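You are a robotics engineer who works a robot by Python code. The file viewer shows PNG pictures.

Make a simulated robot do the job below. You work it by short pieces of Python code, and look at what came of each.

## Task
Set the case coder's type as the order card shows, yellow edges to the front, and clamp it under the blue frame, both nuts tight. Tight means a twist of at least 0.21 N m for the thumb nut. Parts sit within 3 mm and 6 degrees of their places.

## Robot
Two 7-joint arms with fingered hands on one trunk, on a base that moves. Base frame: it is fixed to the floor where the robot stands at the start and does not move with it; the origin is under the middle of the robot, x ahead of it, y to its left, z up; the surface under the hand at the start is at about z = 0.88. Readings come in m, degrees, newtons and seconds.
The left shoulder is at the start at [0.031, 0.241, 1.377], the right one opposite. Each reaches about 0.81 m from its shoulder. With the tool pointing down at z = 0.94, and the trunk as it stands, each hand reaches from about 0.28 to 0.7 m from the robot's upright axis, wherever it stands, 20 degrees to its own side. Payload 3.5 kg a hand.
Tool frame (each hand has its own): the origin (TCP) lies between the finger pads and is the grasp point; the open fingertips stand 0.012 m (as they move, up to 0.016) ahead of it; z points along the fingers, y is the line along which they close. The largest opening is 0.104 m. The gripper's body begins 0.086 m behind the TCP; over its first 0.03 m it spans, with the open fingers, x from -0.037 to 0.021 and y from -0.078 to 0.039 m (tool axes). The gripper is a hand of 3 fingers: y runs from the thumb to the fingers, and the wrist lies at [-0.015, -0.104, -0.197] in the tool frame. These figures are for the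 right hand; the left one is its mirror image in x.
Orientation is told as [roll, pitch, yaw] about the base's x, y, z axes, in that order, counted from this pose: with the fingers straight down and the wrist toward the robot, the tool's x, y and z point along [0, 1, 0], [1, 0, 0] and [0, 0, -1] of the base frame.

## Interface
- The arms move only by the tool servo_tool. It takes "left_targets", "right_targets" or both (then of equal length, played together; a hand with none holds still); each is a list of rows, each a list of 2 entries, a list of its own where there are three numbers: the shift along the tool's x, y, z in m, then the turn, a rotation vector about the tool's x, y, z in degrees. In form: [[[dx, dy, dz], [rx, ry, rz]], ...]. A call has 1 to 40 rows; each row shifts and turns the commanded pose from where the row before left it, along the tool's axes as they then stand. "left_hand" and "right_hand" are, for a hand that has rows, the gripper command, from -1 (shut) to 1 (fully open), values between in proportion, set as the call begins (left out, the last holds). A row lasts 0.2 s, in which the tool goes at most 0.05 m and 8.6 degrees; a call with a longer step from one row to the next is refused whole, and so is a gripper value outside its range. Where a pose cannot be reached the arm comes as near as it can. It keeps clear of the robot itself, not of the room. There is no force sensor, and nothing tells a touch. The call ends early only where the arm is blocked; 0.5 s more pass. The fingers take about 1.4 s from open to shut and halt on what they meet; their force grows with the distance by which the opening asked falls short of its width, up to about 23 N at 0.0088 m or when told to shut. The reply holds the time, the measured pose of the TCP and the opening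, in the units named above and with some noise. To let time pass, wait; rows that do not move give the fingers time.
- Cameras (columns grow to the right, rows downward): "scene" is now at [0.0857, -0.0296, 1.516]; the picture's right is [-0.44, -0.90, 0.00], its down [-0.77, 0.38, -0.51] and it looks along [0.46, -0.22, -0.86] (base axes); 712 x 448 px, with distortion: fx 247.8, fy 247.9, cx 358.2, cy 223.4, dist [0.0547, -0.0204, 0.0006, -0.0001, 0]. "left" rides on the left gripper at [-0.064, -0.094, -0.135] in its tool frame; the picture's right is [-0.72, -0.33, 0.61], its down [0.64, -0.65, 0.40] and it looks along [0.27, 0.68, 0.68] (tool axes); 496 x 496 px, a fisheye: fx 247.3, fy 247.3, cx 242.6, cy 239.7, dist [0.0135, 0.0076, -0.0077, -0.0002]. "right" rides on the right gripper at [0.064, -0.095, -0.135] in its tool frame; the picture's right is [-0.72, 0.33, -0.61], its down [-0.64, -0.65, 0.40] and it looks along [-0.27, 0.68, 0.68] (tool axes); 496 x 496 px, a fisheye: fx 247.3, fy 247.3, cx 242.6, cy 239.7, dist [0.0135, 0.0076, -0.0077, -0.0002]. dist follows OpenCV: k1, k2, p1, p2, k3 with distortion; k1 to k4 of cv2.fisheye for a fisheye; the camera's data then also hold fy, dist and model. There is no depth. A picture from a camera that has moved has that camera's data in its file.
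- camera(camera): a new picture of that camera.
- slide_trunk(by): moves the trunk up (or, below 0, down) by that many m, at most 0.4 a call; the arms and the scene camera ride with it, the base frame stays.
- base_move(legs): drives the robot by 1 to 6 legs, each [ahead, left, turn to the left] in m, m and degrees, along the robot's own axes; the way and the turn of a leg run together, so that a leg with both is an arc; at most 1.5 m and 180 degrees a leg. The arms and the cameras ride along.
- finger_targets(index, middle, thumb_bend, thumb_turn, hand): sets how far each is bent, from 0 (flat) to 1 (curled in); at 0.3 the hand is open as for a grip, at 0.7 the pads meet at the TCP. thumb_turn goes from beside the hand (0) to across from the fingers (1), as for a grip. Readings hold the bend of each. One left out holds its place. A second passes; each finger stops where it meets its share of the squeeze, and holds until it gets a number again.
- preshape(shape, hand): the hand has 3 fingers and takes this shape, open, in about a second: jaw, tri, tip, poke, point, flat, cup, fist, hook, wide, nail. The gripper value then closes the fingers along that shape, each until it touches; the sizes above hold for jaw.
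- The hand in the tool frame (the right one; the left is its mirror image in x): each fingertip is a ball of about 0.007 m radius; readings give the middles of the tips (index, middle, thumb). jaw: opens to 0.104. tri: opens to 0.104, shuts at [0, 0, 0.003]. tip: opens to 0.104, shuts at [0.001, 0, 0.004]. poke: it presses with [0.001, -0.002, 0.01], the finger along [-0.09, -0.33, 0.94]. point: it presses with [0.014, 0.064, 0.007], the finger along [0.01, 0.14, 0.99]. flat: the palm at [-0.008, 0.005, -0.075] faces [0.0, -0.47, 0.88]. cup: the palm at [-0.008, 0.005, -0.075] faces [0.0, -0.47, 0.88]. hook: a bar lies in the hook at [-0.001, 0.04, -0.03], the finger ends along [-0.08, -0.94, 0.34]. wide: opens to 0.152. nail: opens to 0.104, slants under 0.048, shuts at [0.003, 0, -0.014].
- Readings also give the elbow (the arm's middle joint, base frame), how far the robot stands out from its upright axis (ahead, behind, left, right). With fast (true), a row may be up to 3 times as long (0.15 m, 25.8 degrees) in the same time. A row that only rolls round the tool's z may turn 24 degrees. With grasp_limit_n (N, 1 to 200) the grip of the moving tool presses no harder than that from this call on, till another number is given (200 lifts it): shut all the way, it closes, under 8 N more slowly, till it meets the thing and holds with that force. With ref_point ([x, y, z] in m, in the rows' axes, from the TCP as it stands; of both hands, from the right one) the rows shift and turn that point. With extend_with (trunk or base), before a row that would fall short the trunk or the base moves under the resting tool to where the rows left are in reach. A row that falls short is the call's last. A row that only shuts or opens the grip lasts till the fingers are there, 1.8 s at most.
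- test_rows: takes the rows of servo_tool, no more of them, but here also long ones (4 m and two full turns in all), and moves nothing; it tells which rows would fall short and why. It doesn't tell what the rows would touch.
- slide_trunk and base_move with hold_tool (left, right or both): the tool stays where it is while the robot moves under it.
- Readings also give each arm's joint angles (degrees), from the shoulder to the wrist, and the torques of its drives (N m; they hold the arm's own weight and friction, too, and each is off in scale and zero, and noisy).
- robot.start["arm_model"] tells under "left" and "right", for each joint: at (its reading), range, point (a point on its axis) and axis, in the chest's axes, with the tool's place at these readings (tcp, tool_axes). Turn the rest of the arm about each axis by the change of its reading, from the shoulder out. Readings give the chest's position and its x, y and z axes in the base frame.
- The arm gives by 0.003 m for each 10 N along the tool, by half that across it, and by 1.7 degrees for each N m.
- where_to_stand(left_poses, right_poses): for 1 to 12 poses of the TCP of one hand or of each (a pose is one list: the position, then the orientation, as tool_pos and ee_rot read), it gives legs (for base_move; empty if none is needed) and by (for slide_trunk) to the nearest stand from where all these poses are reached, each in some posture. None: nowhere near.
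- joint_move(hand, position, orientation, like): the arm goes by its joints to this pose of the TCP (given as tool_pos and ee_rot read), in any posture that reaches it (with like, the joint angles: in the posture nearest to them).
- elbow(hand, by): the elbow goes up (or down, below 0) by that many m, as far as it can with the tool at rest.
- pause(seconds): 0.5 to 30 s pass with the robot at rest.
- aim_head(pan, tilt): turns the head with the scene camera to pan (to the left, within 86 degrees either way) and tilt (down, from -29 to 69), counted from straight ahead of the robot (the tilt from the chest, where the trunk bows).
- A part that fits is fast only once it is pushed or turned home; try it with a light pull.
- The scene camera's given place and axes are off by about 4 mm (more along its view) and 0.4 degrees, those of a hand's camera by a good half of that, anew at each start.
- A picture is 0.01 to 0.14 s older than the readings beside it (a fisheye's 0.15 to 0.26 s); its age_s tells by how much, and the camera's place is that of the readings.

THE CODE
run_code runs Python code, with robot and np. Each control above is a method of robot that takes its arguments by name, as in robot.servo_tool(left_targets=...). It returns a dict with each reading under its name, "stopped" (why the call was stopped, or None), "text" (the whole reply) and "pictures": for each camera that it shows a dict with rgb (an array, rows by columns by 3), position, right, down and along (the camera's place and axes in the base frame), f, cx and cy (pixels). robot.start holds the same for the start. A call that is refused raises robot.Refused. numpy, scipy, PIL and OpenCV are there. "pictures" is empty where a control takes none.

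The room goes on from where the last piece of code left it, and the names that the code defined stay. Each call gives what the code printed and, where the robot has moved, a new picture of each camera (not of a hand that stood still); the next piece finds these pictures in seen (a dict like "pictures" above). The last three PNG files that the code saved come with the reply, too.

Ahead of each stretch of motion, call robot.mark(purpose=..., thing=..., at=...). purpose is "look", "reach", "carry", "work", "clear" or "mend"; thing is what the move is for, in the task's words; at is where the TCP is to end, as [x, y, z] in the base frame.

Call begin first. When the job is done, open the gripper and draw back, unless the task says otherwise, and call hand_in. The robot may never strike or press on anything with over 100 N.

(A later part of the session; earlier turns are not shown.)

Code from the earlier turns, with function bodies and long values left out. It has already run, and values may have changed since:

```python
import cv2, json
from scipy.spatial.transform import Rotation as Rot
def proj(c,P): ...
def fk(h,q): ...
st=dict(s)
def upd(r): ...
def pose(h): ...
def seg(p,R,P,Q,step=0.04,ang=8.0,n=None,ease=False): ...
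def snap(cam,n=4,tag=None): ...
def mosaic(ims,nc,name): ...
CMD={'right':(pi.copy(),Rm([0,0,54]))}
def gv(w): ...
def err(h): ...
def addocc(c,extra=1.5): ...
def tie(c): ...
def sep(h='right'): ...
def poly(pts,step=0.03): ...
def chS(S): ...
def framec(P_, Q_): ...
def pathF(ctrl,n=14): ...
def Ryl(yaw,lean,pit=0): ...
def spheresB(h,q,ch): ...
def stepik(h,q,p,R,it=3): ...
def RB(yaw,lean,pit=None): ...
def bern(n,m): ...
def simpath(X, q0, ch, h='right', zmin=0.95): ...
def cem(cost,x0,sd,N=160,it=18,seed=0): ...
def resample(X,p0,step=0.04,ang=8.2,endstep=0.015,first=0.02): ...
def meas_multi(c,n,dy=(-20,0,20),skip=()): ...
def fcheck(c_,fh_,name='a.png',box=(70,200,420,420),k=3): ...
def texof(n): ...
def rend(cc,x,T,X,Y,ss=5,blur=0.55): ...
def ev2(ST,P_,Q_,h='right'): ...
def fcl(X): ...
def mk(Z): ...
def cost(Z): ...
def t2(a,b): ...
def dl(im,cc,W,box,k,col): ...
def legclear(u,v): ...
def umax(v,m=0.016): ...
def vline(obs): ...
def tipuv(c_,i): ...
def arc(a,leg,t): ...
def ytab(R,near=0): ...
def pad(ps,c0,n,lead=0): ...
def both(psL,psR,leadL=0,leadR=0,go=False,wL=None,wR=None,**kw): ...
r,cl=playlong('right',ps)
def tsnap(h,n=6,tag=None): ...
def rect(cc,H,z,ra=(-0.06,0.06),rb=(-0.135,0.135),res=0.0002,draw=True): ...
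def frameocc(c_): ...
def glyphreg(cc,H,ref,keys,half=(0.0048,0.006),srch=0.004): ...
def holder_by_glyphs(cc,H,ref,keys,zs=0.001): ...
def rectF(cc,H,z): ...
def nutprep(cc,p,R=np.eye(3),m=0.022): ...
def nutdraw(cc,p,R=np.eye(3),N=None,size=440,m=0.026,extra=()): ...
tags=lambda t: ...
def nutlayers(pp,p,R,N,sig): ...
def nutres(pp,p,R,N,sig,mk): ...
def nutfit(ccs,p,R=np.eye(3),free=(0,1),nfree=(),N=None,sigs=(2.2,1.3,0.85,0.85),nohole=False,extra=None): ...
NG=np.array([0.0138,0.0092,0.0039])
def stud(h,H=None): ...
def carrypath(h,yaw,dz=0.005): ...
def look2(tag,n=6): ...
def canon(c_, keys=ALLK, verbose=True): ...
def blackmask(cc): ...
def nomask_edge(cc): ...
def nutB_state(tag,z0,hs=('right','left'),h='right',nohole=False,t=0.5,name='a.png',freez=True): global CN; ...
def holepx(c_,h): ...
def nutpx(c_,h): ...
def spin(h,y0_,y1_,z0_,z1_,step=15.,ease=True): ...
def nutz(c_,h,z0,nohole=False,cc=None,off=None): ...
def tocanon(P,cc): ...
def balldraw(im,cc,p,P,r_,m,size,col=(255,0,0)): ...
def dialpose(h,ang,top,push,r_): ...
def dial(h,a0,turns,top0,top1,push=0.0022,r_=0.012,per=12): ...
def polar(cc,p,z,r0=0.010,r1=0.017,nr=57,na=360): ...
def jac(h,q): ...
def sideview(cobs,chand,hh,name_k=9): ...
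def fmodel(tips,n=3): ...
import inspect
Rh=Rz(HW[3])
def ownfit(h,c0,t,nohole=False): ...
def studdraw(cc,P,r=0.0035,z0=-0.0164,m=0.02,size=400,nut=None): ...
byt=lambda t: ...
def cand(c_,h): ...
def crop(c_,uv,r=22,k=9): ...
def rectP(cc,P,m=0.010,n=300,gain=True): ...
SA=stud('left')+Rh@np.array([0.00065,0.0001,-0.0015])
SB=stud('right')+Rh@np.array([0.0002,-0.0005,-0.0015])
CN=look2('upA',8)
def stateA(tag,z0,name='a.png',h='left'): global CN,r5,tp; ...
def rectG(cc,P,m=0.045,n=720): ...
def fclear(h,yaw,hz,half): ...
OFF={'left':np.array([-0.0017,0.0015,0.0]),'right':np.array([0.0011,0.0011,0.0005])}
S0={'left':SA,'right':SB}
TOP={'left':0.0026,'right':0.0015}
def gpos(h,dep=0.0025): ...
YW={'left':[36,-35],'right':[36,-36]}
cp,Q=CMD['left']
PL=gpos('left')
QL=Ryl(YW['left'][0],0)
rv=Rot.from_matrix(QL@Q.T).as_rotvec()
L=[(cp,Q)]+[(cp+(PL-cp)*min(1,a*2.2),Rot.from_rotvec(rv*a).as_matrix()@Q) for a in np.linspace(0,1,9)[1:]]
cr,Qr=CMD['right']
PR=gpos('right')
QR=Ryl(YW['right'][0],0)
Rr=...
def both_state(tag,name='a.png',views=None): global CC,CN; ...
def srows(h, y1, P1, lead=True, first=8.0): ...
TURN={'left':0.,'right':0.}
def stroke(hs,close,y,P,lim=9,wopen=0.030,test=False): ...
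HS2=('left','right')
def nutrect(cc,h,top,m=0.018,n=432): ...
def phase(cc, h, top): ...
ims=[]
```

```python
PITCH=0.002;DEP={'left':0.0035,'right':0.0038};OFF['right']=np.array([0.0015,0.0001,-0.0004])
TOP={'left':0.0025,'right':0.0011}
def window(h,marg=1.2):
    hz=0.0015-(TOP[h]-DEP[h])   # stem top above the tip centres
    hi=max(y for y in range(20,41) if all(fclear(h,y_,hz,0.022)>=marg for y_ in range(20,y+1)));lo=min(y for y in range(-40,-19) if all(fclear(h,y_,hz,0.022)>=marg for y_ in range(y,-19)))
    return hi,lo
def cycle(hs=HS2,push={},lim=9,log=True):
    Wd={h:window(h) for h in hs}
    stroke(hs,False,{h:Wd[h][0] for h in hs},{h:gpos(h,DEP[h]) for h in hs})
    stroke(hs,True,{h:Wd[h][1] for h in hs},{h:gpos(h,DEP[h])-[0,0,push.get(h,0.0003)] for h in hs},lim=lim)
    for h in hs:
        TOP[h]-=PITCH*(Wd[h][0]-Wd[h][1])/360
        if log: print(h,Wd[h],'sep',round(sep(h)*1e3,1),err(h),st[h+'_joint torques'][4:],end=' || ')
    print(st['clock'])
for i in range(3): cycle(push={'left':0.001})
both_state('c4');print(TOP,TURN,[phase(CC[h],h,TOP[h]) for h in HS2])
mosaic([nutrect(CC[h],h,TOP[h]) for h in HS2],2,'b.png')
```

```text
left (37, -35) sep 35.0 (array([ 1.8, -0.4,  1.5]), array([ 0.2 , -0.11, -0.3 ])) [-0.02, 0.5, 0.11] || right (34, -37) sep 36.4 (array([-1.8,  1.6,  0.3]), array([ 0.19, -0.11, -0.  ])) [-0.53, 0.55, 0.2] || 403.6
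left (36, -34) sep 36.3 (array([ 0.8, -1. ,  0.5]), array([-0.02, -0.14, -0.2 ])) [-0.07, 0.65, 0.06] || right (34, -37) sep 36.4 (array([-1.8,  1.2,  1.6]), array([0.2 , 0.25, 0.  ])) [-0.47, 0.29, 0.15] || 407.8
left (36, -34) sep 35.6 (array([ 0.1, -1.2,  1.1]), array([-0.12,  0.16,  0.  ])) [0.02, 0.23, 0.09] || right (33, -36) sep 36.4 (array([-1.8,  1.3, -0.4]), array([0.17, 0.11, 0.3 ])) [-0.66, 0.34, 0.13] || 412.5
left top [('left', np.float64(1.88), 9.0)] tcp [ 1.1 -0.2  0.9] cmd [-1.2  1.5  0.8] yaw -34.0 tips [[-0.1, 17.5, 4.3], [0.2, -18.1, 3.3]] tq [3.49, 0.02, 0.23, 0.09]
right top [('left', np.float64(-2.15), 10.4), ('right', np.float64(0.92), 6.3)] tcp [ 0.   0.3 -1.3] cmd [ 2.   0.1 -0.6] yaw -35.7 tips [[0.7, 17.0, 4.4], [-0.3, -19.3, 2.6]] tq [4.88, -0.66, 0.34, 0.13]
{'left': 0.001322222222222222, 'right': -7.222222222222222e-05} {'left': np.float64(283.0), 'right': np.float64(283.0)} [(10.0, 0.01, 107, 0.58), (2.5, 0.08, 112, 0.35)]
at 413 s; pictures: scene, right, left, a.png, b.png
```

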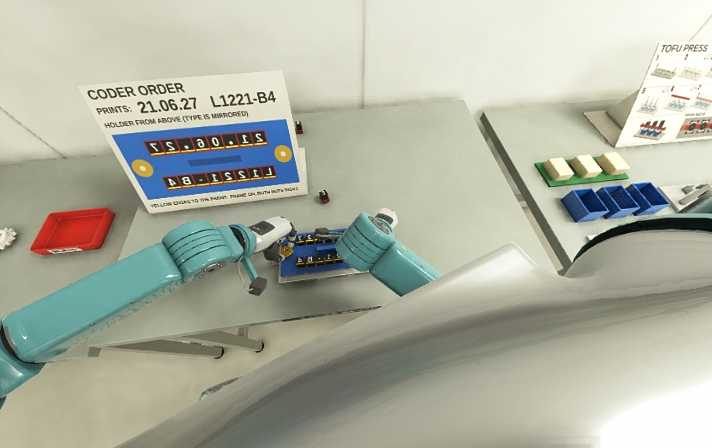

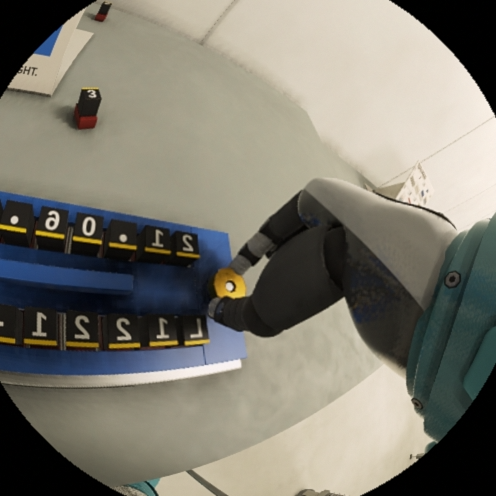

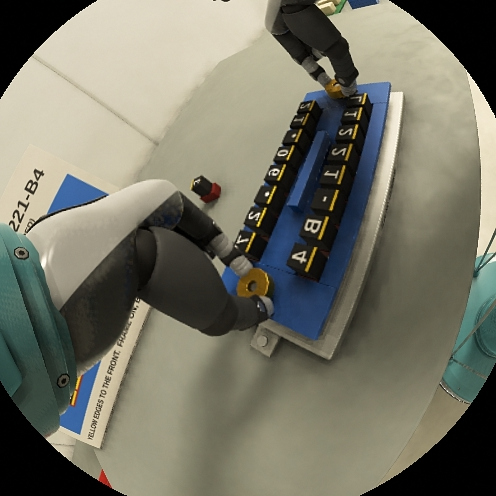

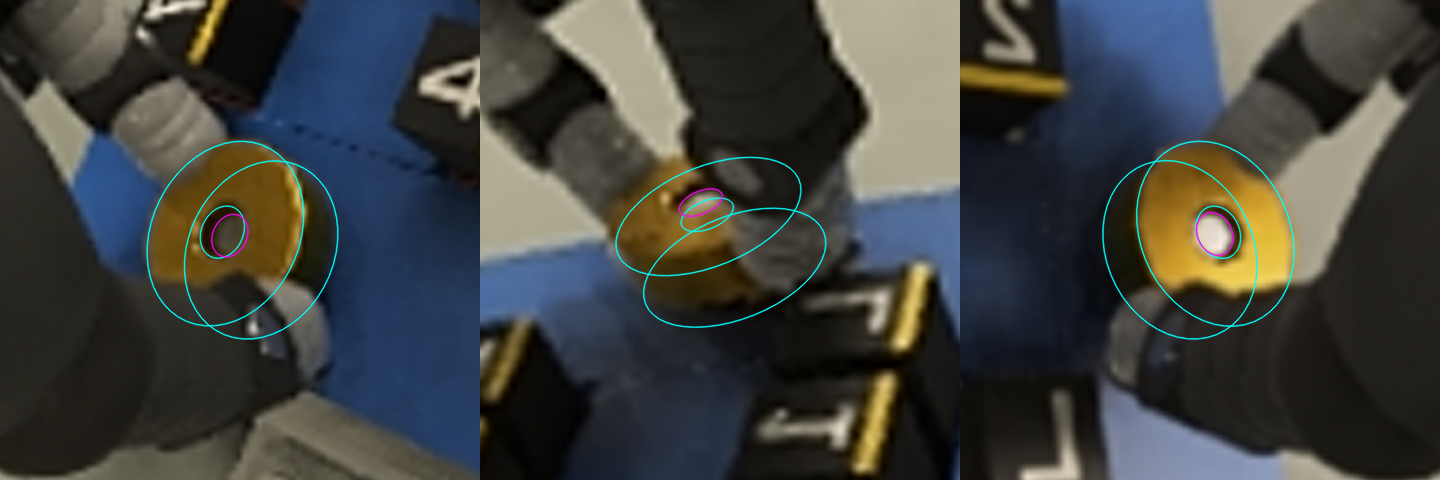

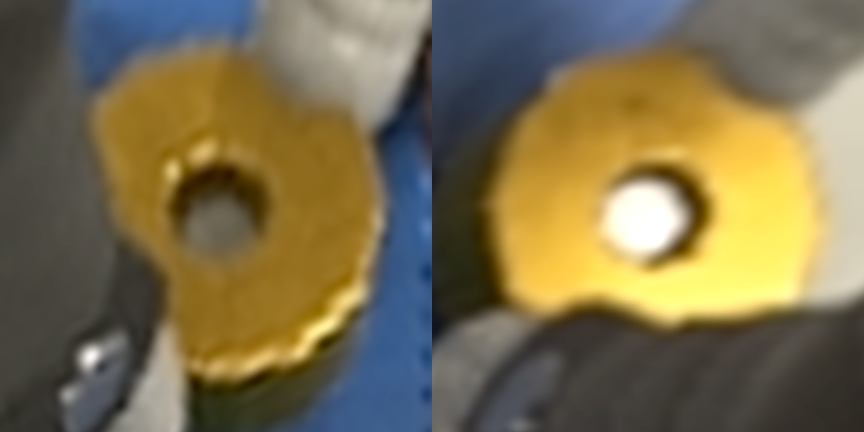

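```python
WT={}
for h in HS2:
    for k in range(0,22):
        hz=k*0.0005;ok=lambda y:fclear(h,y,hz,0.022)>=1.2
        hi=20
        while hi<40 and ok(hi+1): hi+=1
        lo=-20
        while lo>-40 and ok(lo-1): lo-=1
        WT[h,k]=(hi,lo)
def window(h): return WT[h,int(np.clip(round((0.0015-(TOP[h]-DEP[h]))/0.0005),0,21))]
TOP={'left':0.0016,'right':0.0003};DEP={'left':0.0035,'right':0.0035};OFF['right']=np.array([0.0015,0.0001,-0.0001]);OFF['left']=np.array([-0.0019,0.0015,-0.0002])
def both_state(tag,name='a.png'):
    global CN,CC
    CN={k:tsnap(k,8,tag+k[0].upper()) for k in('right','left')};CC={k:nomask_edge(canon(CN[k],verbose=False)) for k in CN};ims=[];im2=[];out={}
    for h in HS2:
        P=S0[h]+[0,0,TOP[h]-NG[1]];r_=min((nutfit([CC[h]],P+[0,0,dz],free=(2,),nohole=True,sigs=(1.6,1.0,0.85)) for dz in(-0.001,0.001)),key=lambda r:r[3]);out[h]=r_[0][2]+NG[1]-S0[h][2]
        ims.append(nutdraw(CC[h],r_[0],m=0.036,size=432,extra=[(S0[h],0.0032)]));im2.append(nutrect(CC[h],h,TOP[h]));tp=tocanon(CN[h]['tp'],CC[h])
        print(h,'top',round(out[h]*1e3,2),'(exp %.2f)'%(TOP[h]*1e3),round(float(r_[3]),1),'tcp',(Rh.T@(tp-S0[h])*1e3).round(1),'cmd',(Rh.T@(CMD[h][0]-S0[h])*1e3).round(1),'yaw',round(ytab(CN[h]['tR']),1),'tips',(CN[h]['tips'][[0,2]]*1e3).round(1).tolist(),'turn',round(TURN[h]))
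    mosaic(ims+im2,2,name);return out
robot.mark(purpose='work',thing='both thumb nuts',at=gpos('right',0.0055).tolist())
for i in range(5): cycle()
both_state('c9')
```

```text
left (36, -33) sep 35.7 (array([1.9, 0.2, 0.8]), array([-0.24, -0.18,  0.1 ])) [0.26, 0.61, 0.08] || right (34, -37) sep 36.2 (array([-1.6,  0.9,  1.7]), array([0.03, 0.14, 0.  ])) [-0.65, 0.06, 0.08] || 417.3
left (35, -33) sep 37.1 (array([ 0.6, -0.6,  0.6]), array([-0.1, -0.2,  0.1])) [0.02, 0.63, 0.05] || right (33, -36) sep 35.6 (array([-2. ,  0.5,  1. ]), array([0.27, 0.31, 0.  ])) [-0.26, 0.43, 0.16] || 421.7
left (35, -33) sep 36.6 (array([ 1. , -0.1, -0.2]), array([-0.1, -0.2,  0. ])) [0.14, 0.56, 0.11] || right (33, -36) sep 37.6 (array([-1.8,  0.6, -0.5]), array([-0.  ,  0.36,  0.3 ])) [-0.28, 0.24, 0.14] || 426.0
left (35, -32) sep 38.9 (array([ 0.1, -1. , -0.6]), array([-0.24, -0.19, -0.1 ])) [0.07, 0.47, 0.15] || right (32, -36) sep 34.8 (array([-1.8,  0.4,  0.7]), array([0.08, 0.06, 0.  ])) [-0.71, 0.29, 0.18] || 430.3
left (34, -32) sep 36.8 (array([-0.4, -0.4, -0.5]), array([-0.14,  0.02, -0.1 ])) [0.08, 0.37, 0.12] || right (32, -36) sep 37.3 (array([-1.9, -0.3, -0.1]), array([0.25, 0.17, 0.3 ])) [-0.41, 0.72, 0.22] || 434.4
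left top 1.41 (exp -0.28) 9.1 tcp [ 1.   0.6 -0.5] cmd [-1.4  1.5 -0.3] yaw -32.1 tips [[0.4, 18.2, 4.3], [-0.6, -18.5, 2.6]] turn 621
right top -0.16 (exp -1.62) 5.2 tcp [-0.1 -0.4 -2.2] cmd [ 2.   0.1 -1.5] yaw -35.7 tips [[0.6, 17.9, 4.4], [-2.5, -19.3, 3.3]] turn 628
at 434 s; pictures: scene, a.png
```

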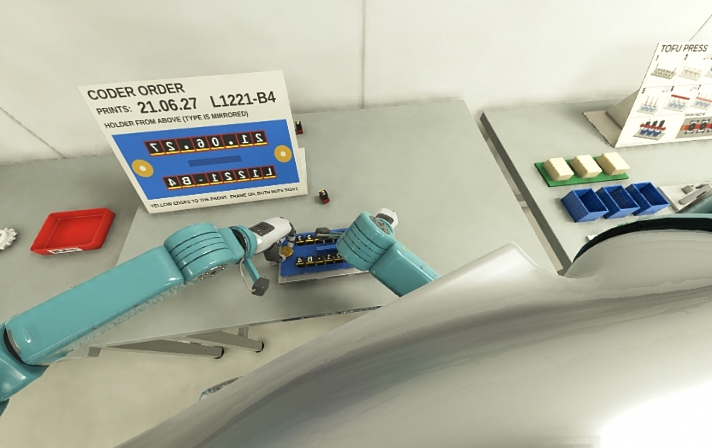

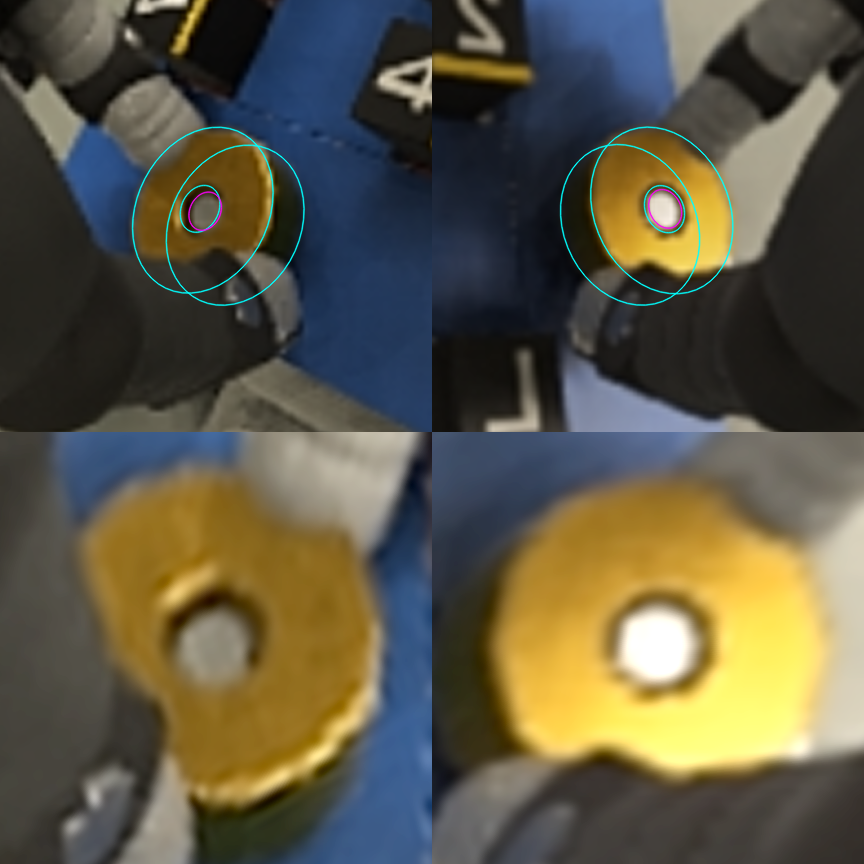

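```python
PITCH=0.00115;TOP={'left':0.0008,'right':-0.0007};DEP={'left':0.0032,'right':0.0030}
SN=[]
def cycle(hs=HS2,push={},lim=9,log=True,shots=True):
    Wd={h:window(h) for h in hs}
    stroke(hs,False,{h:Wd[h][0] for h in hs},{h:gpos(h,DEP[h]) for h in hs})
    rec={'W':Wd,'top':dict(TOP)}
    if shots: rec['open']={h:snap0(h) for h in hs}
    stroke(hs,True,{h:Wd[h][1] for h in hs},{h:gpos(h,DEP[h])-[0,0,push.get(h,0.0003)] for h in hs},lim=lim)
    rec['st']={k:st[k] for k in st if 'torque' in k or 'fingertips' in k or 'ee_rot' in k};SN.append(rec)
    for h in hs:
        TOP[h]-=PITCH*(Wd[h][0]-Wd[h][1])/360
        if log: print(h,Wd[h],'sep',round(sep(h)*1e3,1),err(h)[0],st[h+'_joint torques'][4:],end=' || ')
    print(st['clock'])
def snap0(h):
    c_=snap(h,1);c_['tp'],c_['tR']=pose(h);c_['tips']=np.array(st[h+'_fingertips']);return c_
for i in range(4): cycle()
both_state('c13')
ims=[]
for h in HS2:
    for rec in SN:
        cc=canon(addocc(tie(rec['open'][h])),verbose=False);rec['cc'+h]=cc;ims.append(nutrect(cc,h,rec['top'][h]+0.0007,n=360));print(h,rec['W'][h],phase(cc,h,rec['top'][h]+0.0007))
mosaic(ims,4,'b.png')
```

```text
left (35, -33) sep 37.9 [-0.6 -0.4  0.9] [0.11, 0.53, 0.09] || right (33, -36) sep 36.3 [-1.7  0.4  1. ] [-0.15, 0.31, 0.2] || 438.6
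left (35, -33) sep 35.4 [ 2.  -1.3 -0.2] [0.28, 0.36, 0.06] || right (33, -36) sep 35.9 [-1.   0.2 -0.6] [-0.42, 0.39, 0.15] || 442.8
left (35, -32) sep 36.3 [ 0.6 -0.9  0.3] [-0.05, 0.48, 0.02] || right (33, -36) sep 37.5 [-2.   0.7 -0.3] [-0.28, 0.38, 0.19] || 447.3
left (35, -32) sep 38.6 [ 0.9 -0.7  0.7] [0.12, 0.14, 0.13] || right (32, -36) sep 36.4 [-0.4  0.2  0.1] [-0.18, 0.64, 0.19] || 451.7
left top -0.01 (exp -0.06) 8.5 tcp [ 1.5  0.5 -0.8] cmd [-1.4  1.5  0.1] yaw -31.9 tips [[0.0, 19.4, 3.9], [0.3, -19.2, 3.1]] turn 891
right top -0.92 (exp -1.58) 5.2 tcp [ 0.1 -0.8 -1.7] cmd [ 2.   0.1 -1.2] yaw -35.8 tips [[1.2, 16.7, 4.3], [-1.1, -19.6, 2.8]] turn 903
left (35, -33) (5.5, 0.11, 131, 0.17)
left (35, -33) (11.3, 0.09, 131, 0.16)
left (35, -32) (29.7, 0.15, 121, 0.11)
left (35, -32) (6.2, 0.11, 131, 0.18)
right (33, -36) (3.5, 0.15, 121, 0.17)
right (33, -36) (5.6, 0.02, 125, 0.19)
right (33, -36) (23.2, 0.07, 115, 0.08)
right (32, -36) (14.3, 0.13, 113, 0.07)
at 452 s; pictures: scene, a.png, b.png
```

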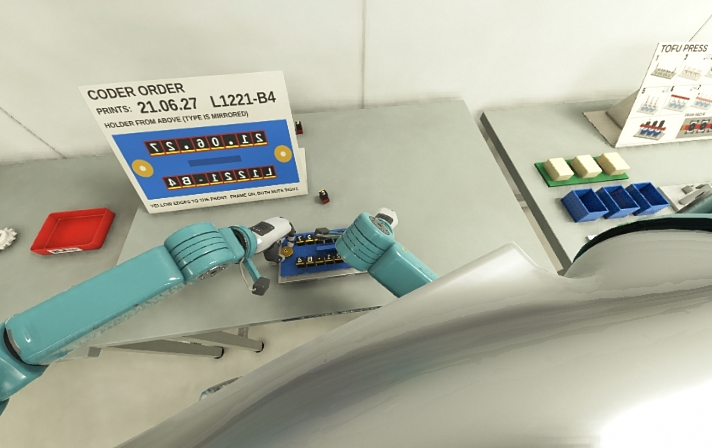

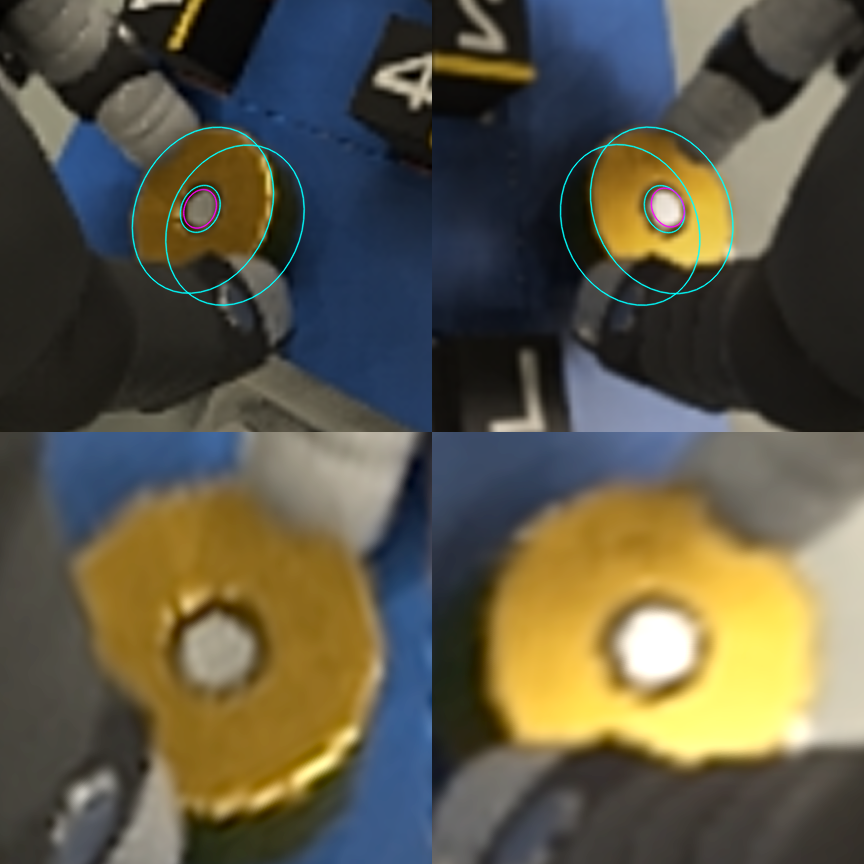

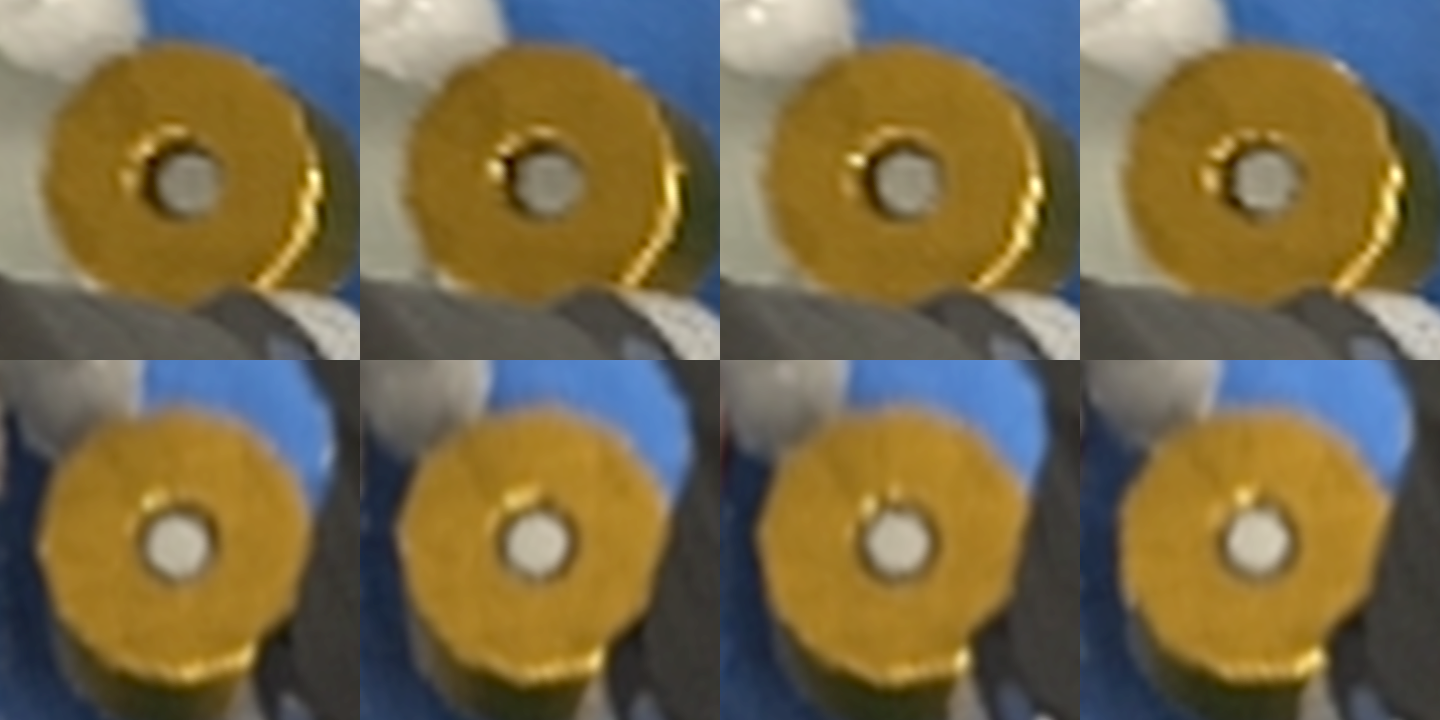

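```python
PITCH=0.00122;TOP={'left':-0.0001,'right':-0.0014}
robot.mark(purpose='work',thing='both thumb nuts',at=gpos('right',0.0045).tolist())
for i in range(6): cycle()
both_state('c19')
def openshots(recs,hs=HS2,name='b.png',dz=0.0005):
    ims=[]
    for h in hs:
        o=[]
        for rec in recs:
            cc=nomask_edge(canon(addocc(tie(rec['open'][h])),verbose=False));top=rec['top'][h];ims.append(nutrect(cc,h,top+dz,n=250))
            r_=nutfit([cc],S0[h]+[0,0,top-NG[1]],free=(2,),nohole=True,sigs=(1.3,0.85));o.append((round(top*1e3,2),round((r_[0][2]+NG[1]-S0[h][2])*1e3,2),phase(cc,h,top+dz)[:2]))
        print(h,o)
    mosaic(ims,len(recs),name)
openshots(SN[-6:])
```

```text
left (34, -32) sep 36.6 [ 1.6 -0.2  0.8] [0.13, 0.57, 0.08] || right (32, -36) sep 37.8 [-2.3  0.8 -0.3] [-0.19, 0.47, 0.2] || 455.7
left (34, -32) sep 36.0 [ 0.1 -0.1 -1. ] [-0.08, 0.45, 0.05] || right (32, -36) sep 36.7 [-2.1  0.9  0.3] [-0.13, 0.3, 0.19] || 460.0
left (34, -32) sep 37.6 [ 0.9 -0.1  0.7] [0.29, 0.18, 0.08] || right (32, -35) sep 35.7 [-0.7  1.2  0.2] [-0.43, 0.6, 0.13] || 464.2
left (34, -31) sep 36.3 [-0.1 -0.4  0.2] [0.05, 0.63, 0.14] || right (32, -35) sep 37.4 [-1.7  0.7  0.1] [-0.3, 0.29, 0.12] || 468.4
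left (34, -31) sep 35.5 [ 0.4 -0.6  0.5] [-0.04, 0.47, 0.04] || right (31, -35) sep 36.0 [-1.   2.1  0.1] [-0.6, -0.13, 0.14] || 472.2
left (34, -30) sep 37.0 [-0.1 -1.3  0.8] [0.16, 0.65, 0.06] || right (31, -35) sep 33.6 [-3.7 -2.1  2. ] [0.31, 0.88, 0.45] || 476.2
left top -0.91 (exp -1.43) 9.1 tcp [ 1.2 -0.5 -2.1] cmd [-1.4  1.5 -1.3] yaw -29.9 tips [[0.7, 18.4, 4.4], [-0.8, -18.6, 3.4]] turn 1283
right top -1.87 (exp -2.76) 6.1 tcp [-0.5 -3.3 -2. ] cmd [ 2.   0.1 -2.3] yaw -35.0 tips [[-0.4, 15.6, 3.5], [-6.7, -17.4, 2.1]] turn 1305
left [(-0.1, np.float64(0.61), (28.6, 0.13)), (-0.32, np.float64(0.34), (26.3, 0.12)), (-0.55, np.float64(0.26), (0.0, 0.12)), (-0.77, np.float64(-0.15), (20.8, 0.1)), (-0.99, np.float64(-0.2), (21.1, 0.14)), (-1.21, np.float64(-0.53), (3.8, 0.11))]
right [(-1.4, np.float64(-1.73), (10.0, 0.11)), (-1.63, np.float64(-1.87), (13.0, 0.15)), (-1.86, np.float64(-2.16), (9.0, 0.2)), (-2.09, np.float64(-2.57), (10.3, 0.12)), (-2.31, np.float64(-2.34), (7.5, 0.19)), (-2.54, np.float64(-2.96), (23.5, 0.1))]
at 476 s; pictures: scene, a.png, b.png
```

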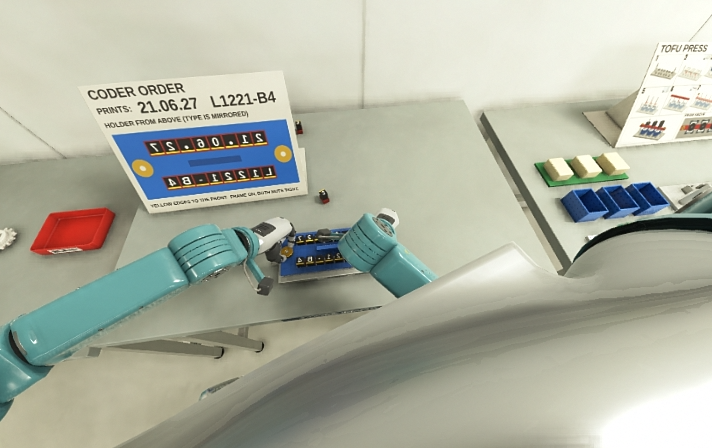

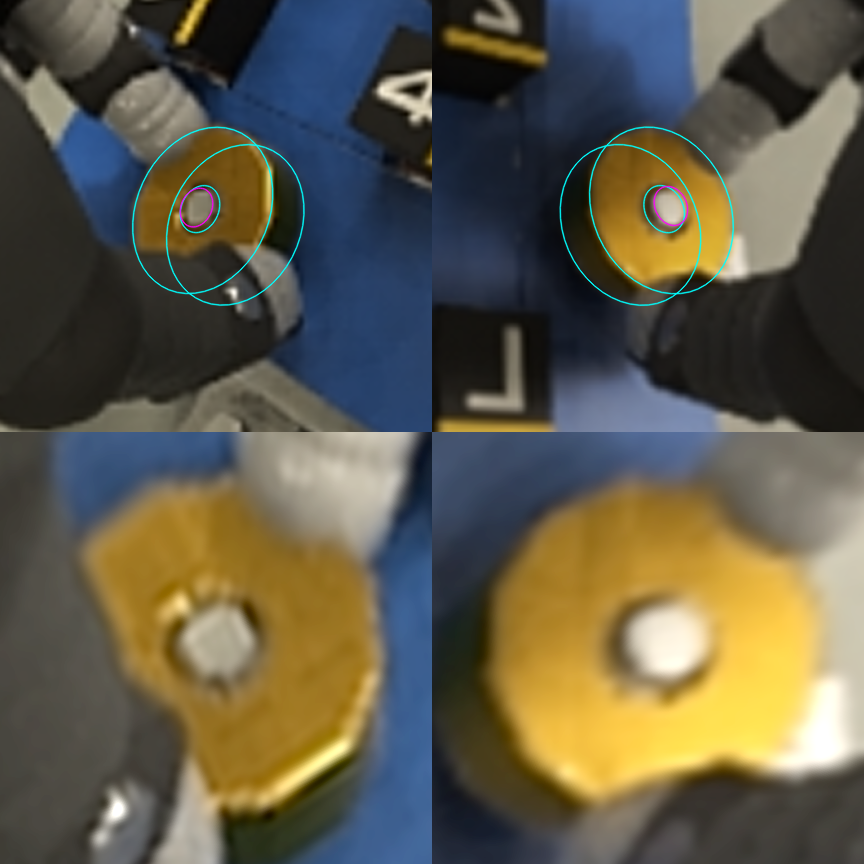

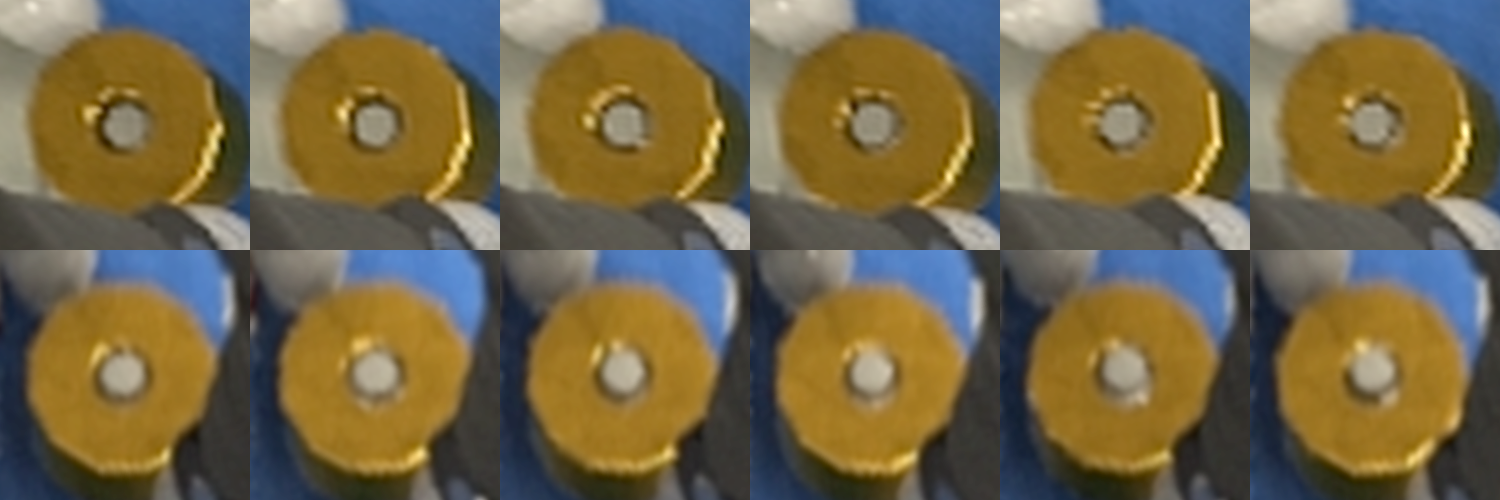

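```python
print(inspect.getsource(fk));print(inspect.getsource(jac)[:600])
T=[];
for i in range(8):
    r=robot.camera(camera='right');T.append(r['right_joint torques'])
print(np.array(T),r['clock'])
print(np.array([rec['st']['right_joint torques'] for rec in SN]))
print([rec['st']['right_ee_rot'] for rec in SN],err('right'),st['right_fingertips'],st['right_bend'])
print(np.array([rec['st']['left_joint torques'] for rec in SN]))
```

```text
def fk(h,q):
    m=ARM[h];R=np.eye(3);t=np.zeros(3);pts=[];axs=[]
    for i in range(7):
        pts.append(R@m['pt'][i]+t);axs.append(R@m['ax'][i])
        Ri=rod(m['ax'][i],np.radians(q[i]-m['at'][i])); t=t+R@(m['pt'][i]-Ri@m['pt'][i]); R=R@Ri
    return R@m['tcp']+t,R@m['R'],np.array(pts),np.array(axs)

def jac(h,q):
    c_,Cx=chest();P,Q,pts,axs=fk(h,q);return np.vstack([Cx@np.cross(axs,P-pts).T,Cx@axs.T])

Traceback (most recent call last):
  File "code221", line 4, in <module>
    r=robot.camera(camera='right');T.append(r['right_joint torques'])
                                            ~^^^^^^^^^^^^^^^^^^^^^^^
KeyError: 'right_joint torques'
at 476 s; pictures: none, as the robot has not moved
```

```python
np.set_printoptions(linewidth=160,suppress=True)
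TR=np.array([rec['st']['right_joint torques'] for rec in SN]);print(TR)
print([rec['st']['right_ee_rot'] for rec in SN],err('right'),st['right_fingertips'],st['right_bend'])
TL=np.array([rec['st']['left_joint torques'] for rec in SN]);print(TL)
J=jac('right',np.array(st['right_joint angles']));print(J.round(3))
def wrench(h,tq,base,sd=np.array([.35,.35,.3,.3,.06,.06,.03])):
    J=jac(h,np.array(st[h+'_joint angles']));A=J.T/sd[:,None];pri=np.diag([1/15,1/15,1/15,1/0.06,1/0.06,1/2.]);M=np.vstack([A,pri]);x=np.linalg.lstsq(M,np.r_[(np.array(tq)-base)/sd,np.zeros(6)],rcond=None)[0];return x.round(3),np.sqrt(np.linalg.inv(M.T@M)[5,5]).round(3)
b=TR[:-1].mean(0)
for t in TR: print(wrench('right',t,b))
```

```text
[[ 4.01 -2.66 -0.75  4.31 -0.15  0.31  0.2 ]
 [ 4.1  -2.23 -0.44  4.15 -0.42  0.39  0.15]
 [ 4.14 -2.36 -0.54  4.23 -0.28  0.38  0.19]
 [ 3.64 -1.6  -0.58  4.24 -0.18  0.64  0.19]
 [ 4.08 -2.65 -0.81  4.21 -0.19  0.47  0.2 ]
 [ 3.91 -2.51 -0.43  4.51 -0.13  0.3   0.19]
 [ 4.46 -2.24 -0.37  4.39 -0.43  0.6   0.13]
 [ 3.91 -2.71 -0.67  4.14 -0.3   0.29  0.12]
 [ 3.34 -1.1  -0.08  4.08 -0.6  -0.13  0.14]
 [ 4.25 -3.28 -1.01  4.11  0.31  0.88  0.45]]
[[0.1, 0.4, -55.9], [-0.2, 0.3, -55.8], [0.0, 0.0, -55.7], [0.0, 0.0, -55.6], [-0.3, 0.3, -56.0], [0.0, 0.1, -55.8], [0.2, 0.2, -54.7], [-0.1, 0.3, -54.7], [-0.2, 0.3, -54.6], [-0.1, 0.1, -54.8]] (array([-3.7, -2.1,  2. ]), array([0.02, 0.14, 0.  ])) [[-0.0004, 0.0156, 0.0035], [-0.0087, -0.0032, -0.0582], [-0.0067, -0.0174, 0.0021]] [0.62, 1.0, 0.62, 1.0]
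[[ 8.84 -0.79  5.08  3.64  0.11  0.53  0.09]
 [ 9.07 -0.3   4.48  3.56  0.28  0.36  0.06]
 [ 9.88 -0.25  5.06  3.44 -0.05  0.48  0.02]
 [ 8.66 -1.11  4.57  3.53  0.12  0.14  0.13]
 [ 9.38 -1.05  4.81  3.63  0.13  0.57  0.08]
 [10.11 -0.23  5.11  3.7  -0.08  0.45  0.05]
 [ 8.74 -1.13  4.05  4.21  0.29  0.18  0.08]
 [ 9.56 -0.92  5.34  4.01  0.05  0.63  0.14]
 [ 9.05 -0.34  4.98  3.33 -0.04  0.47  0.04]
 [ 9.   -1.6   4.57  4.14  0.16  0.65  0.06]]
[[ 0.406 -0.016  0.07   0.093 -0.053  0.204  0.036]
 [-0.008 -0.352 -0.341  0.039  0.188  0.068  0.01 ]
 [ 0.274 -0.054  0.006  0.289 -0.092  0.048  0.009]
 [-0.019 -0.985 -0.175  0.495  0.794  0.142  0.345]
 [-1.     0.018 -0.052 -0.868  0.432 -0.816 -0.49 ]
 [-0.     0.174 -0.983 -0.042  0.428  0.561 -0.8  ]]
(array([-0.46 ,  0.931,  0.409,  0.001,  0.007, -0.05 ]), np.float64(0.047))
(array([ 0.223, -0.467,  0.127, -0.009,  0.001,  0.021]), np.float64(0.047))
(array([ 0.121,  0.204,  0.073, -0.001,  0.005, -0.024]), np.float64(0.047))
(array([ 1.476, -0.012, -1.835,  0.012, -0.024,  0.046]), np.float64(0.047))
(array([ 0.322,  0.803,  0.009, -0.007,  0.   , -0.02 ]), np.float64(0.047))
(array([-0.485,  0.751,  0.323,  0.019,  0.009, -0.035]), np.float64(0.047))
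(array([ 0.977, -0.396,  0.41 , -0.003,  0.002,  0.087]), np.float64(0.047))
(array([-0.597,  0.202,  0.603, -0.014,  0.006,  0.029]), np.float64(0.047))
(array([-1.578, -2.016, -0.119,  0.002, -0.007, -0.054]), np.float64(0.047))
(array([ 2.607,  3.172, -2.368,  0.013,  0.   , -0.216]), np.float64(0.047))
at 476 s; pictures: none, as the robot has not moved
```

```python
TOP={'left':-0.0011,'right':-0.0026};DEP={'left':0.0031,'right':0.0034}
robot.mark(purpose='work',thing='left thumb nut',at=gpos('left',0.005).tolist())
def lcycle(first=False):
    Wd=window('left');rec={'W':{'left':Wd},'top':dict(TOP)}
    if first: stroke(HS2,False,{'left':Wd[0],'right':26},{h:gpos(h,DEP[h]) for h in HS2})
    else: stroke(('left',),False,{'left':Wd[0]},{'left':gpos('left',DEP['left'])})
    rec['open']={'left':snap0('left')}
    stroke(('left',),True,{'left':Wd[1]},{'left':gpos('left',DEP['left'])-[0,0,0.0003]})
    rec['st']={k:st[k] for k in st if 'torque' in k or 'fingertips' in k or 'ee_rot' in k};SN.append(rec);TOP['left']-=PITCH*(Wd[0]-Wd[1])/360
    tx=st['left_fingertips'][2][0];tq=st['left_joint torques']
    print(Wd,'sep',round(sep('left')*1e3,1),'thumb x',tx,err('left')[0],tq[4:],st['clock'])
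    return abs(tx)>0.0035 or tq[6]>0.22
n0=len(SN)
for i in range(7):
    if lcycle(i==0): print('resistance');break
both_state('c26');openshots(SN[n0:][-6:],hs=('left',))
```

```text
(34, -31) sep 37.0 thumb x -0.0018 [ 1.  -0.5  1.5] [0.02, 0.33, 0.01] 480.4
(34, -30) sep 35.4 thumb x -0.0021 [1.1 0.3 1.1] [-0.17, 0.37, 0.05] 484.6
(34, -30) sep 35.8 thumb x -0.0033 [1.3 0.1 0.8] [-0.38, 0.2, 0.0] 488.7
(33, -30) sep 36.3 thumb x -0.003 [ 1.1 -0.4  1.3] [0.1, 0.65, -0.06] 492.8
(33, -30) sep 32.0 thumb x -0.0054 [-4.8 -4.5  1.8] [-1.29, -0.99, -0.44] 497.0
resistance
left top -2.94 (exp -2.18) 10.3 tcp [ 1.  -4.5 -4. ] cmd [-1.4  1.5 -2. ] yaw -30.7 tips [[0.1, 15.7, 3.6], [-5.4, -15.7, 1.4]] turn 1602
right top -2.75 (exp -2.60) 5.5 tcp [ 0.8 -0.4 -3.3] cmd [ 2.   0.1 -2.5] yaw 25.9 tips [[0.0, 23.4, 3.0], [-0.8, -23.1, 3.8]] turn 1305
left [(-1.1, np.float64(-0.51), (22.3, 0.16)), (-1.32, np.float64(-0.72), (3.9, 0.15)), (-1.54, np.float64(-0.81), (25.5, 0.16)), (-1.75, np.float64(-1.09), (13.9, 0.11)), (-1.97, np.float64(-1.04), (7.6, 0.07))]
at 497 s; pictures: scene, right, left, a.png, b.png
```

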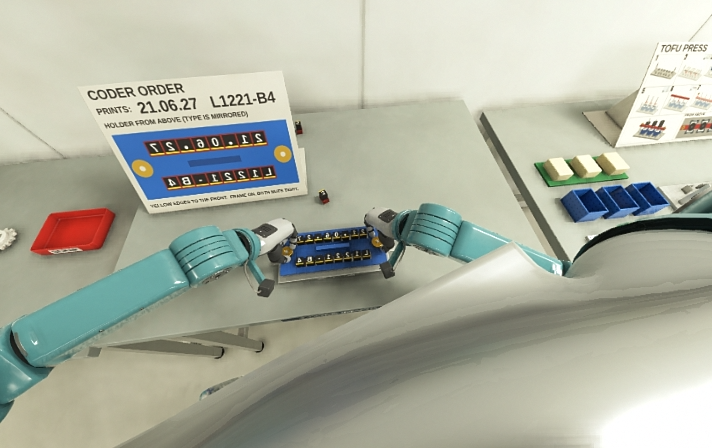

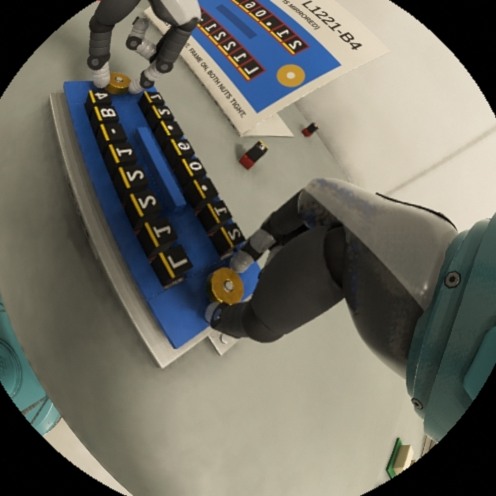

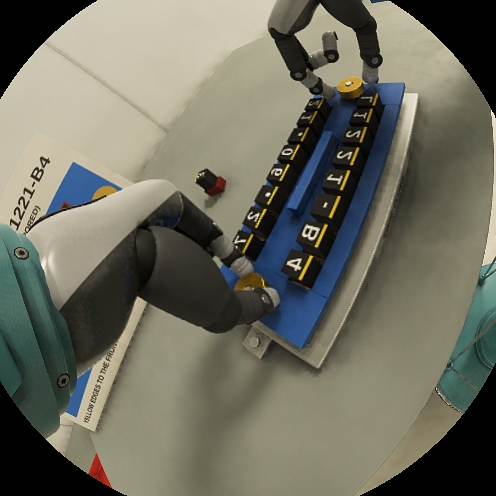

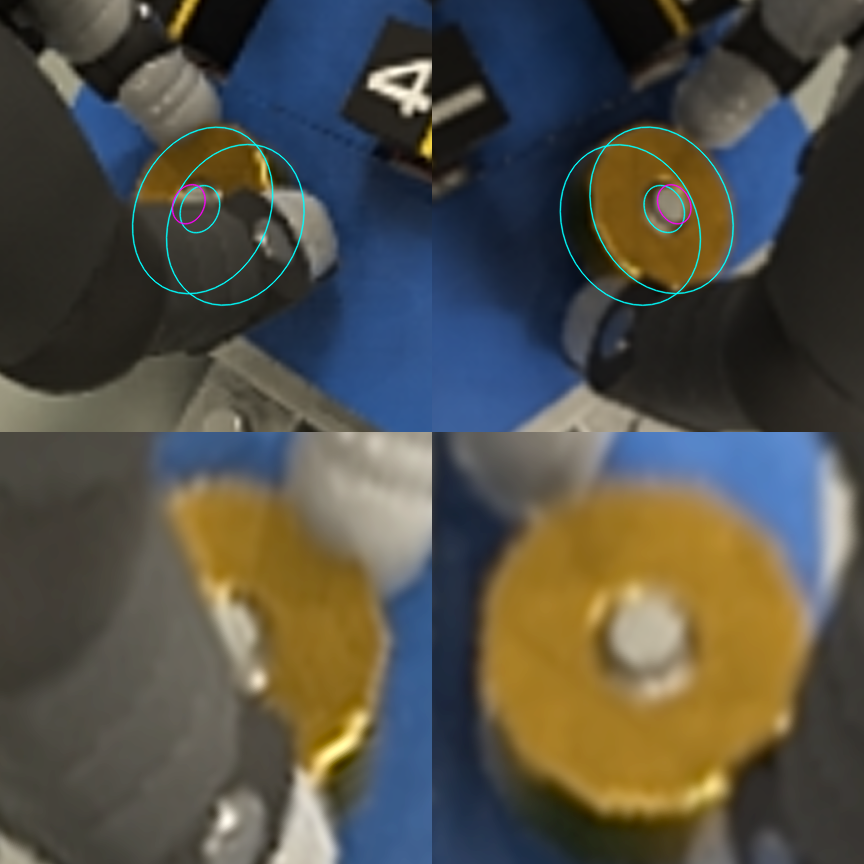

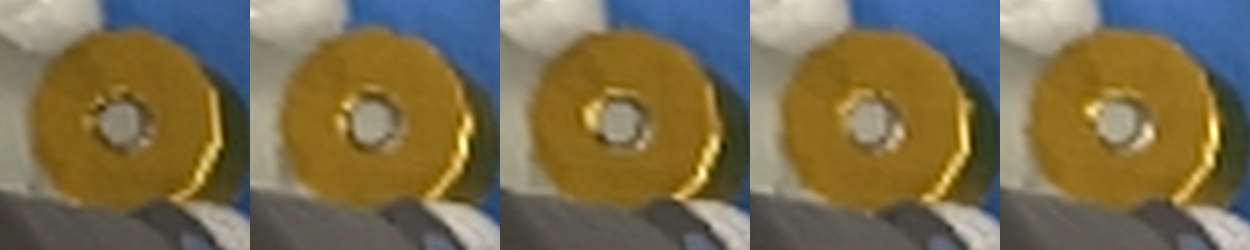

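```python
TL=np.array([rec['st']['left_joint torques'] for rec in SN if 'left' in rec['W']]);bL=TL[:10].mean(0);print(bL)
for t in TL[6:]: print(t,wrench('left',t,bL))
print(err('left'),st['left_fingertips'])
ims=[cv2.resize(np.clip(CN['left']['rgb'][215:335,190:330].astype(float)**0.8*3.4,0,255).astype(np.uint8),None,fx=5,fy=5,interpolation=cv2.INTER_CUBIC),cv2.resize(np.clip(CN['right']['rgb'][45:120,80:167].astype(float)**0.8*3.4,0,255).astype(np.uint8),(700,600),interpolation=cv2.INTER_CUBIC)]
mosaic(ims,2,'a.png')
mosaic([cv2.resize(np.clip(CN['left']['rgb'][50:125,305:392].astype(float)**0.8*3.4,0,255).astype(np.uint8),(700,600),interpolation=cv2.INTER_CUBIC)],1,'b.png')
```

```text
[ 9.229 -0.772  4.805  3.719  0.097  0.446  0.075]
[ 8.74 -1.13  4.05  4.21  0.29  0.18  0.08] (array([-1.658,  1.038,  0.277,  0.037, -0.027,  0.033]), np.float64(0.05))
[ 9.56 -0.92  5.34  4.01  0.05  0.63  0.14] (array([ 0.126, -0.393,  1.137, -0.009,  0.001,  0.051]), np.float64(0.05))
[ 9.05 -0.34  4.98  3.33 -0.04  0.47  0.04] (array([ 1.042, -0.387, -1.046, -0.018,  0.003, -0.03 ]), np.float64(0.05))
[ 9.   -1.6   4.57  4.14  0.16  0.65  0.06] (array([-0.238, -1.228, -0.438,  0.011, -0.011, -0.058]), np.float64(0.05))
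[ 8.97 -0.43  4.73  3.57  0.02  0.33  0.01] (array([ 0.309,  0.402, -0.542, -0.   , -0.009, -0.047]), np.float64(0.05))
[ 9.68  0.1   5.53  3.42 -0.17  0.37  0.05] (array([ 1.14 ,  0.874,  0.802, -0.017, -0.   ,  0.014]), np.float64(0.05))
[ 9.27 -1.35  5.19  3.73 -0.38  0.2   0.  ] (array([ 1.701,  0.117, -0.527,  0.067, -0.063,  0.022]), np.float64(0.05))
[ 9.12 -1.4   4.57  3.79  0.1   0.65 -0.06] (array([ 0.339, -1.169, -0.988,  0.003,  0.003, -0.196]), np.float64(0.05))
[11.6   6.52  5.97  0.26 -1.29 -0.99 -0.44] (array([ 6.164,  8.703,  0.368, -0.101,  0.017, -0.217]), np.float64(0.05))
(array([-4.8, -4.5,  1.8]), array([-0.63,  0.13, -0.7 ])) [[0.0001, 0.0157, 0.0036], [0.0094, -0.0038, -0.0573], [-0.0054, -0.0157, 0.0014]]
at 497 s; pictures: a.png, b.png
```

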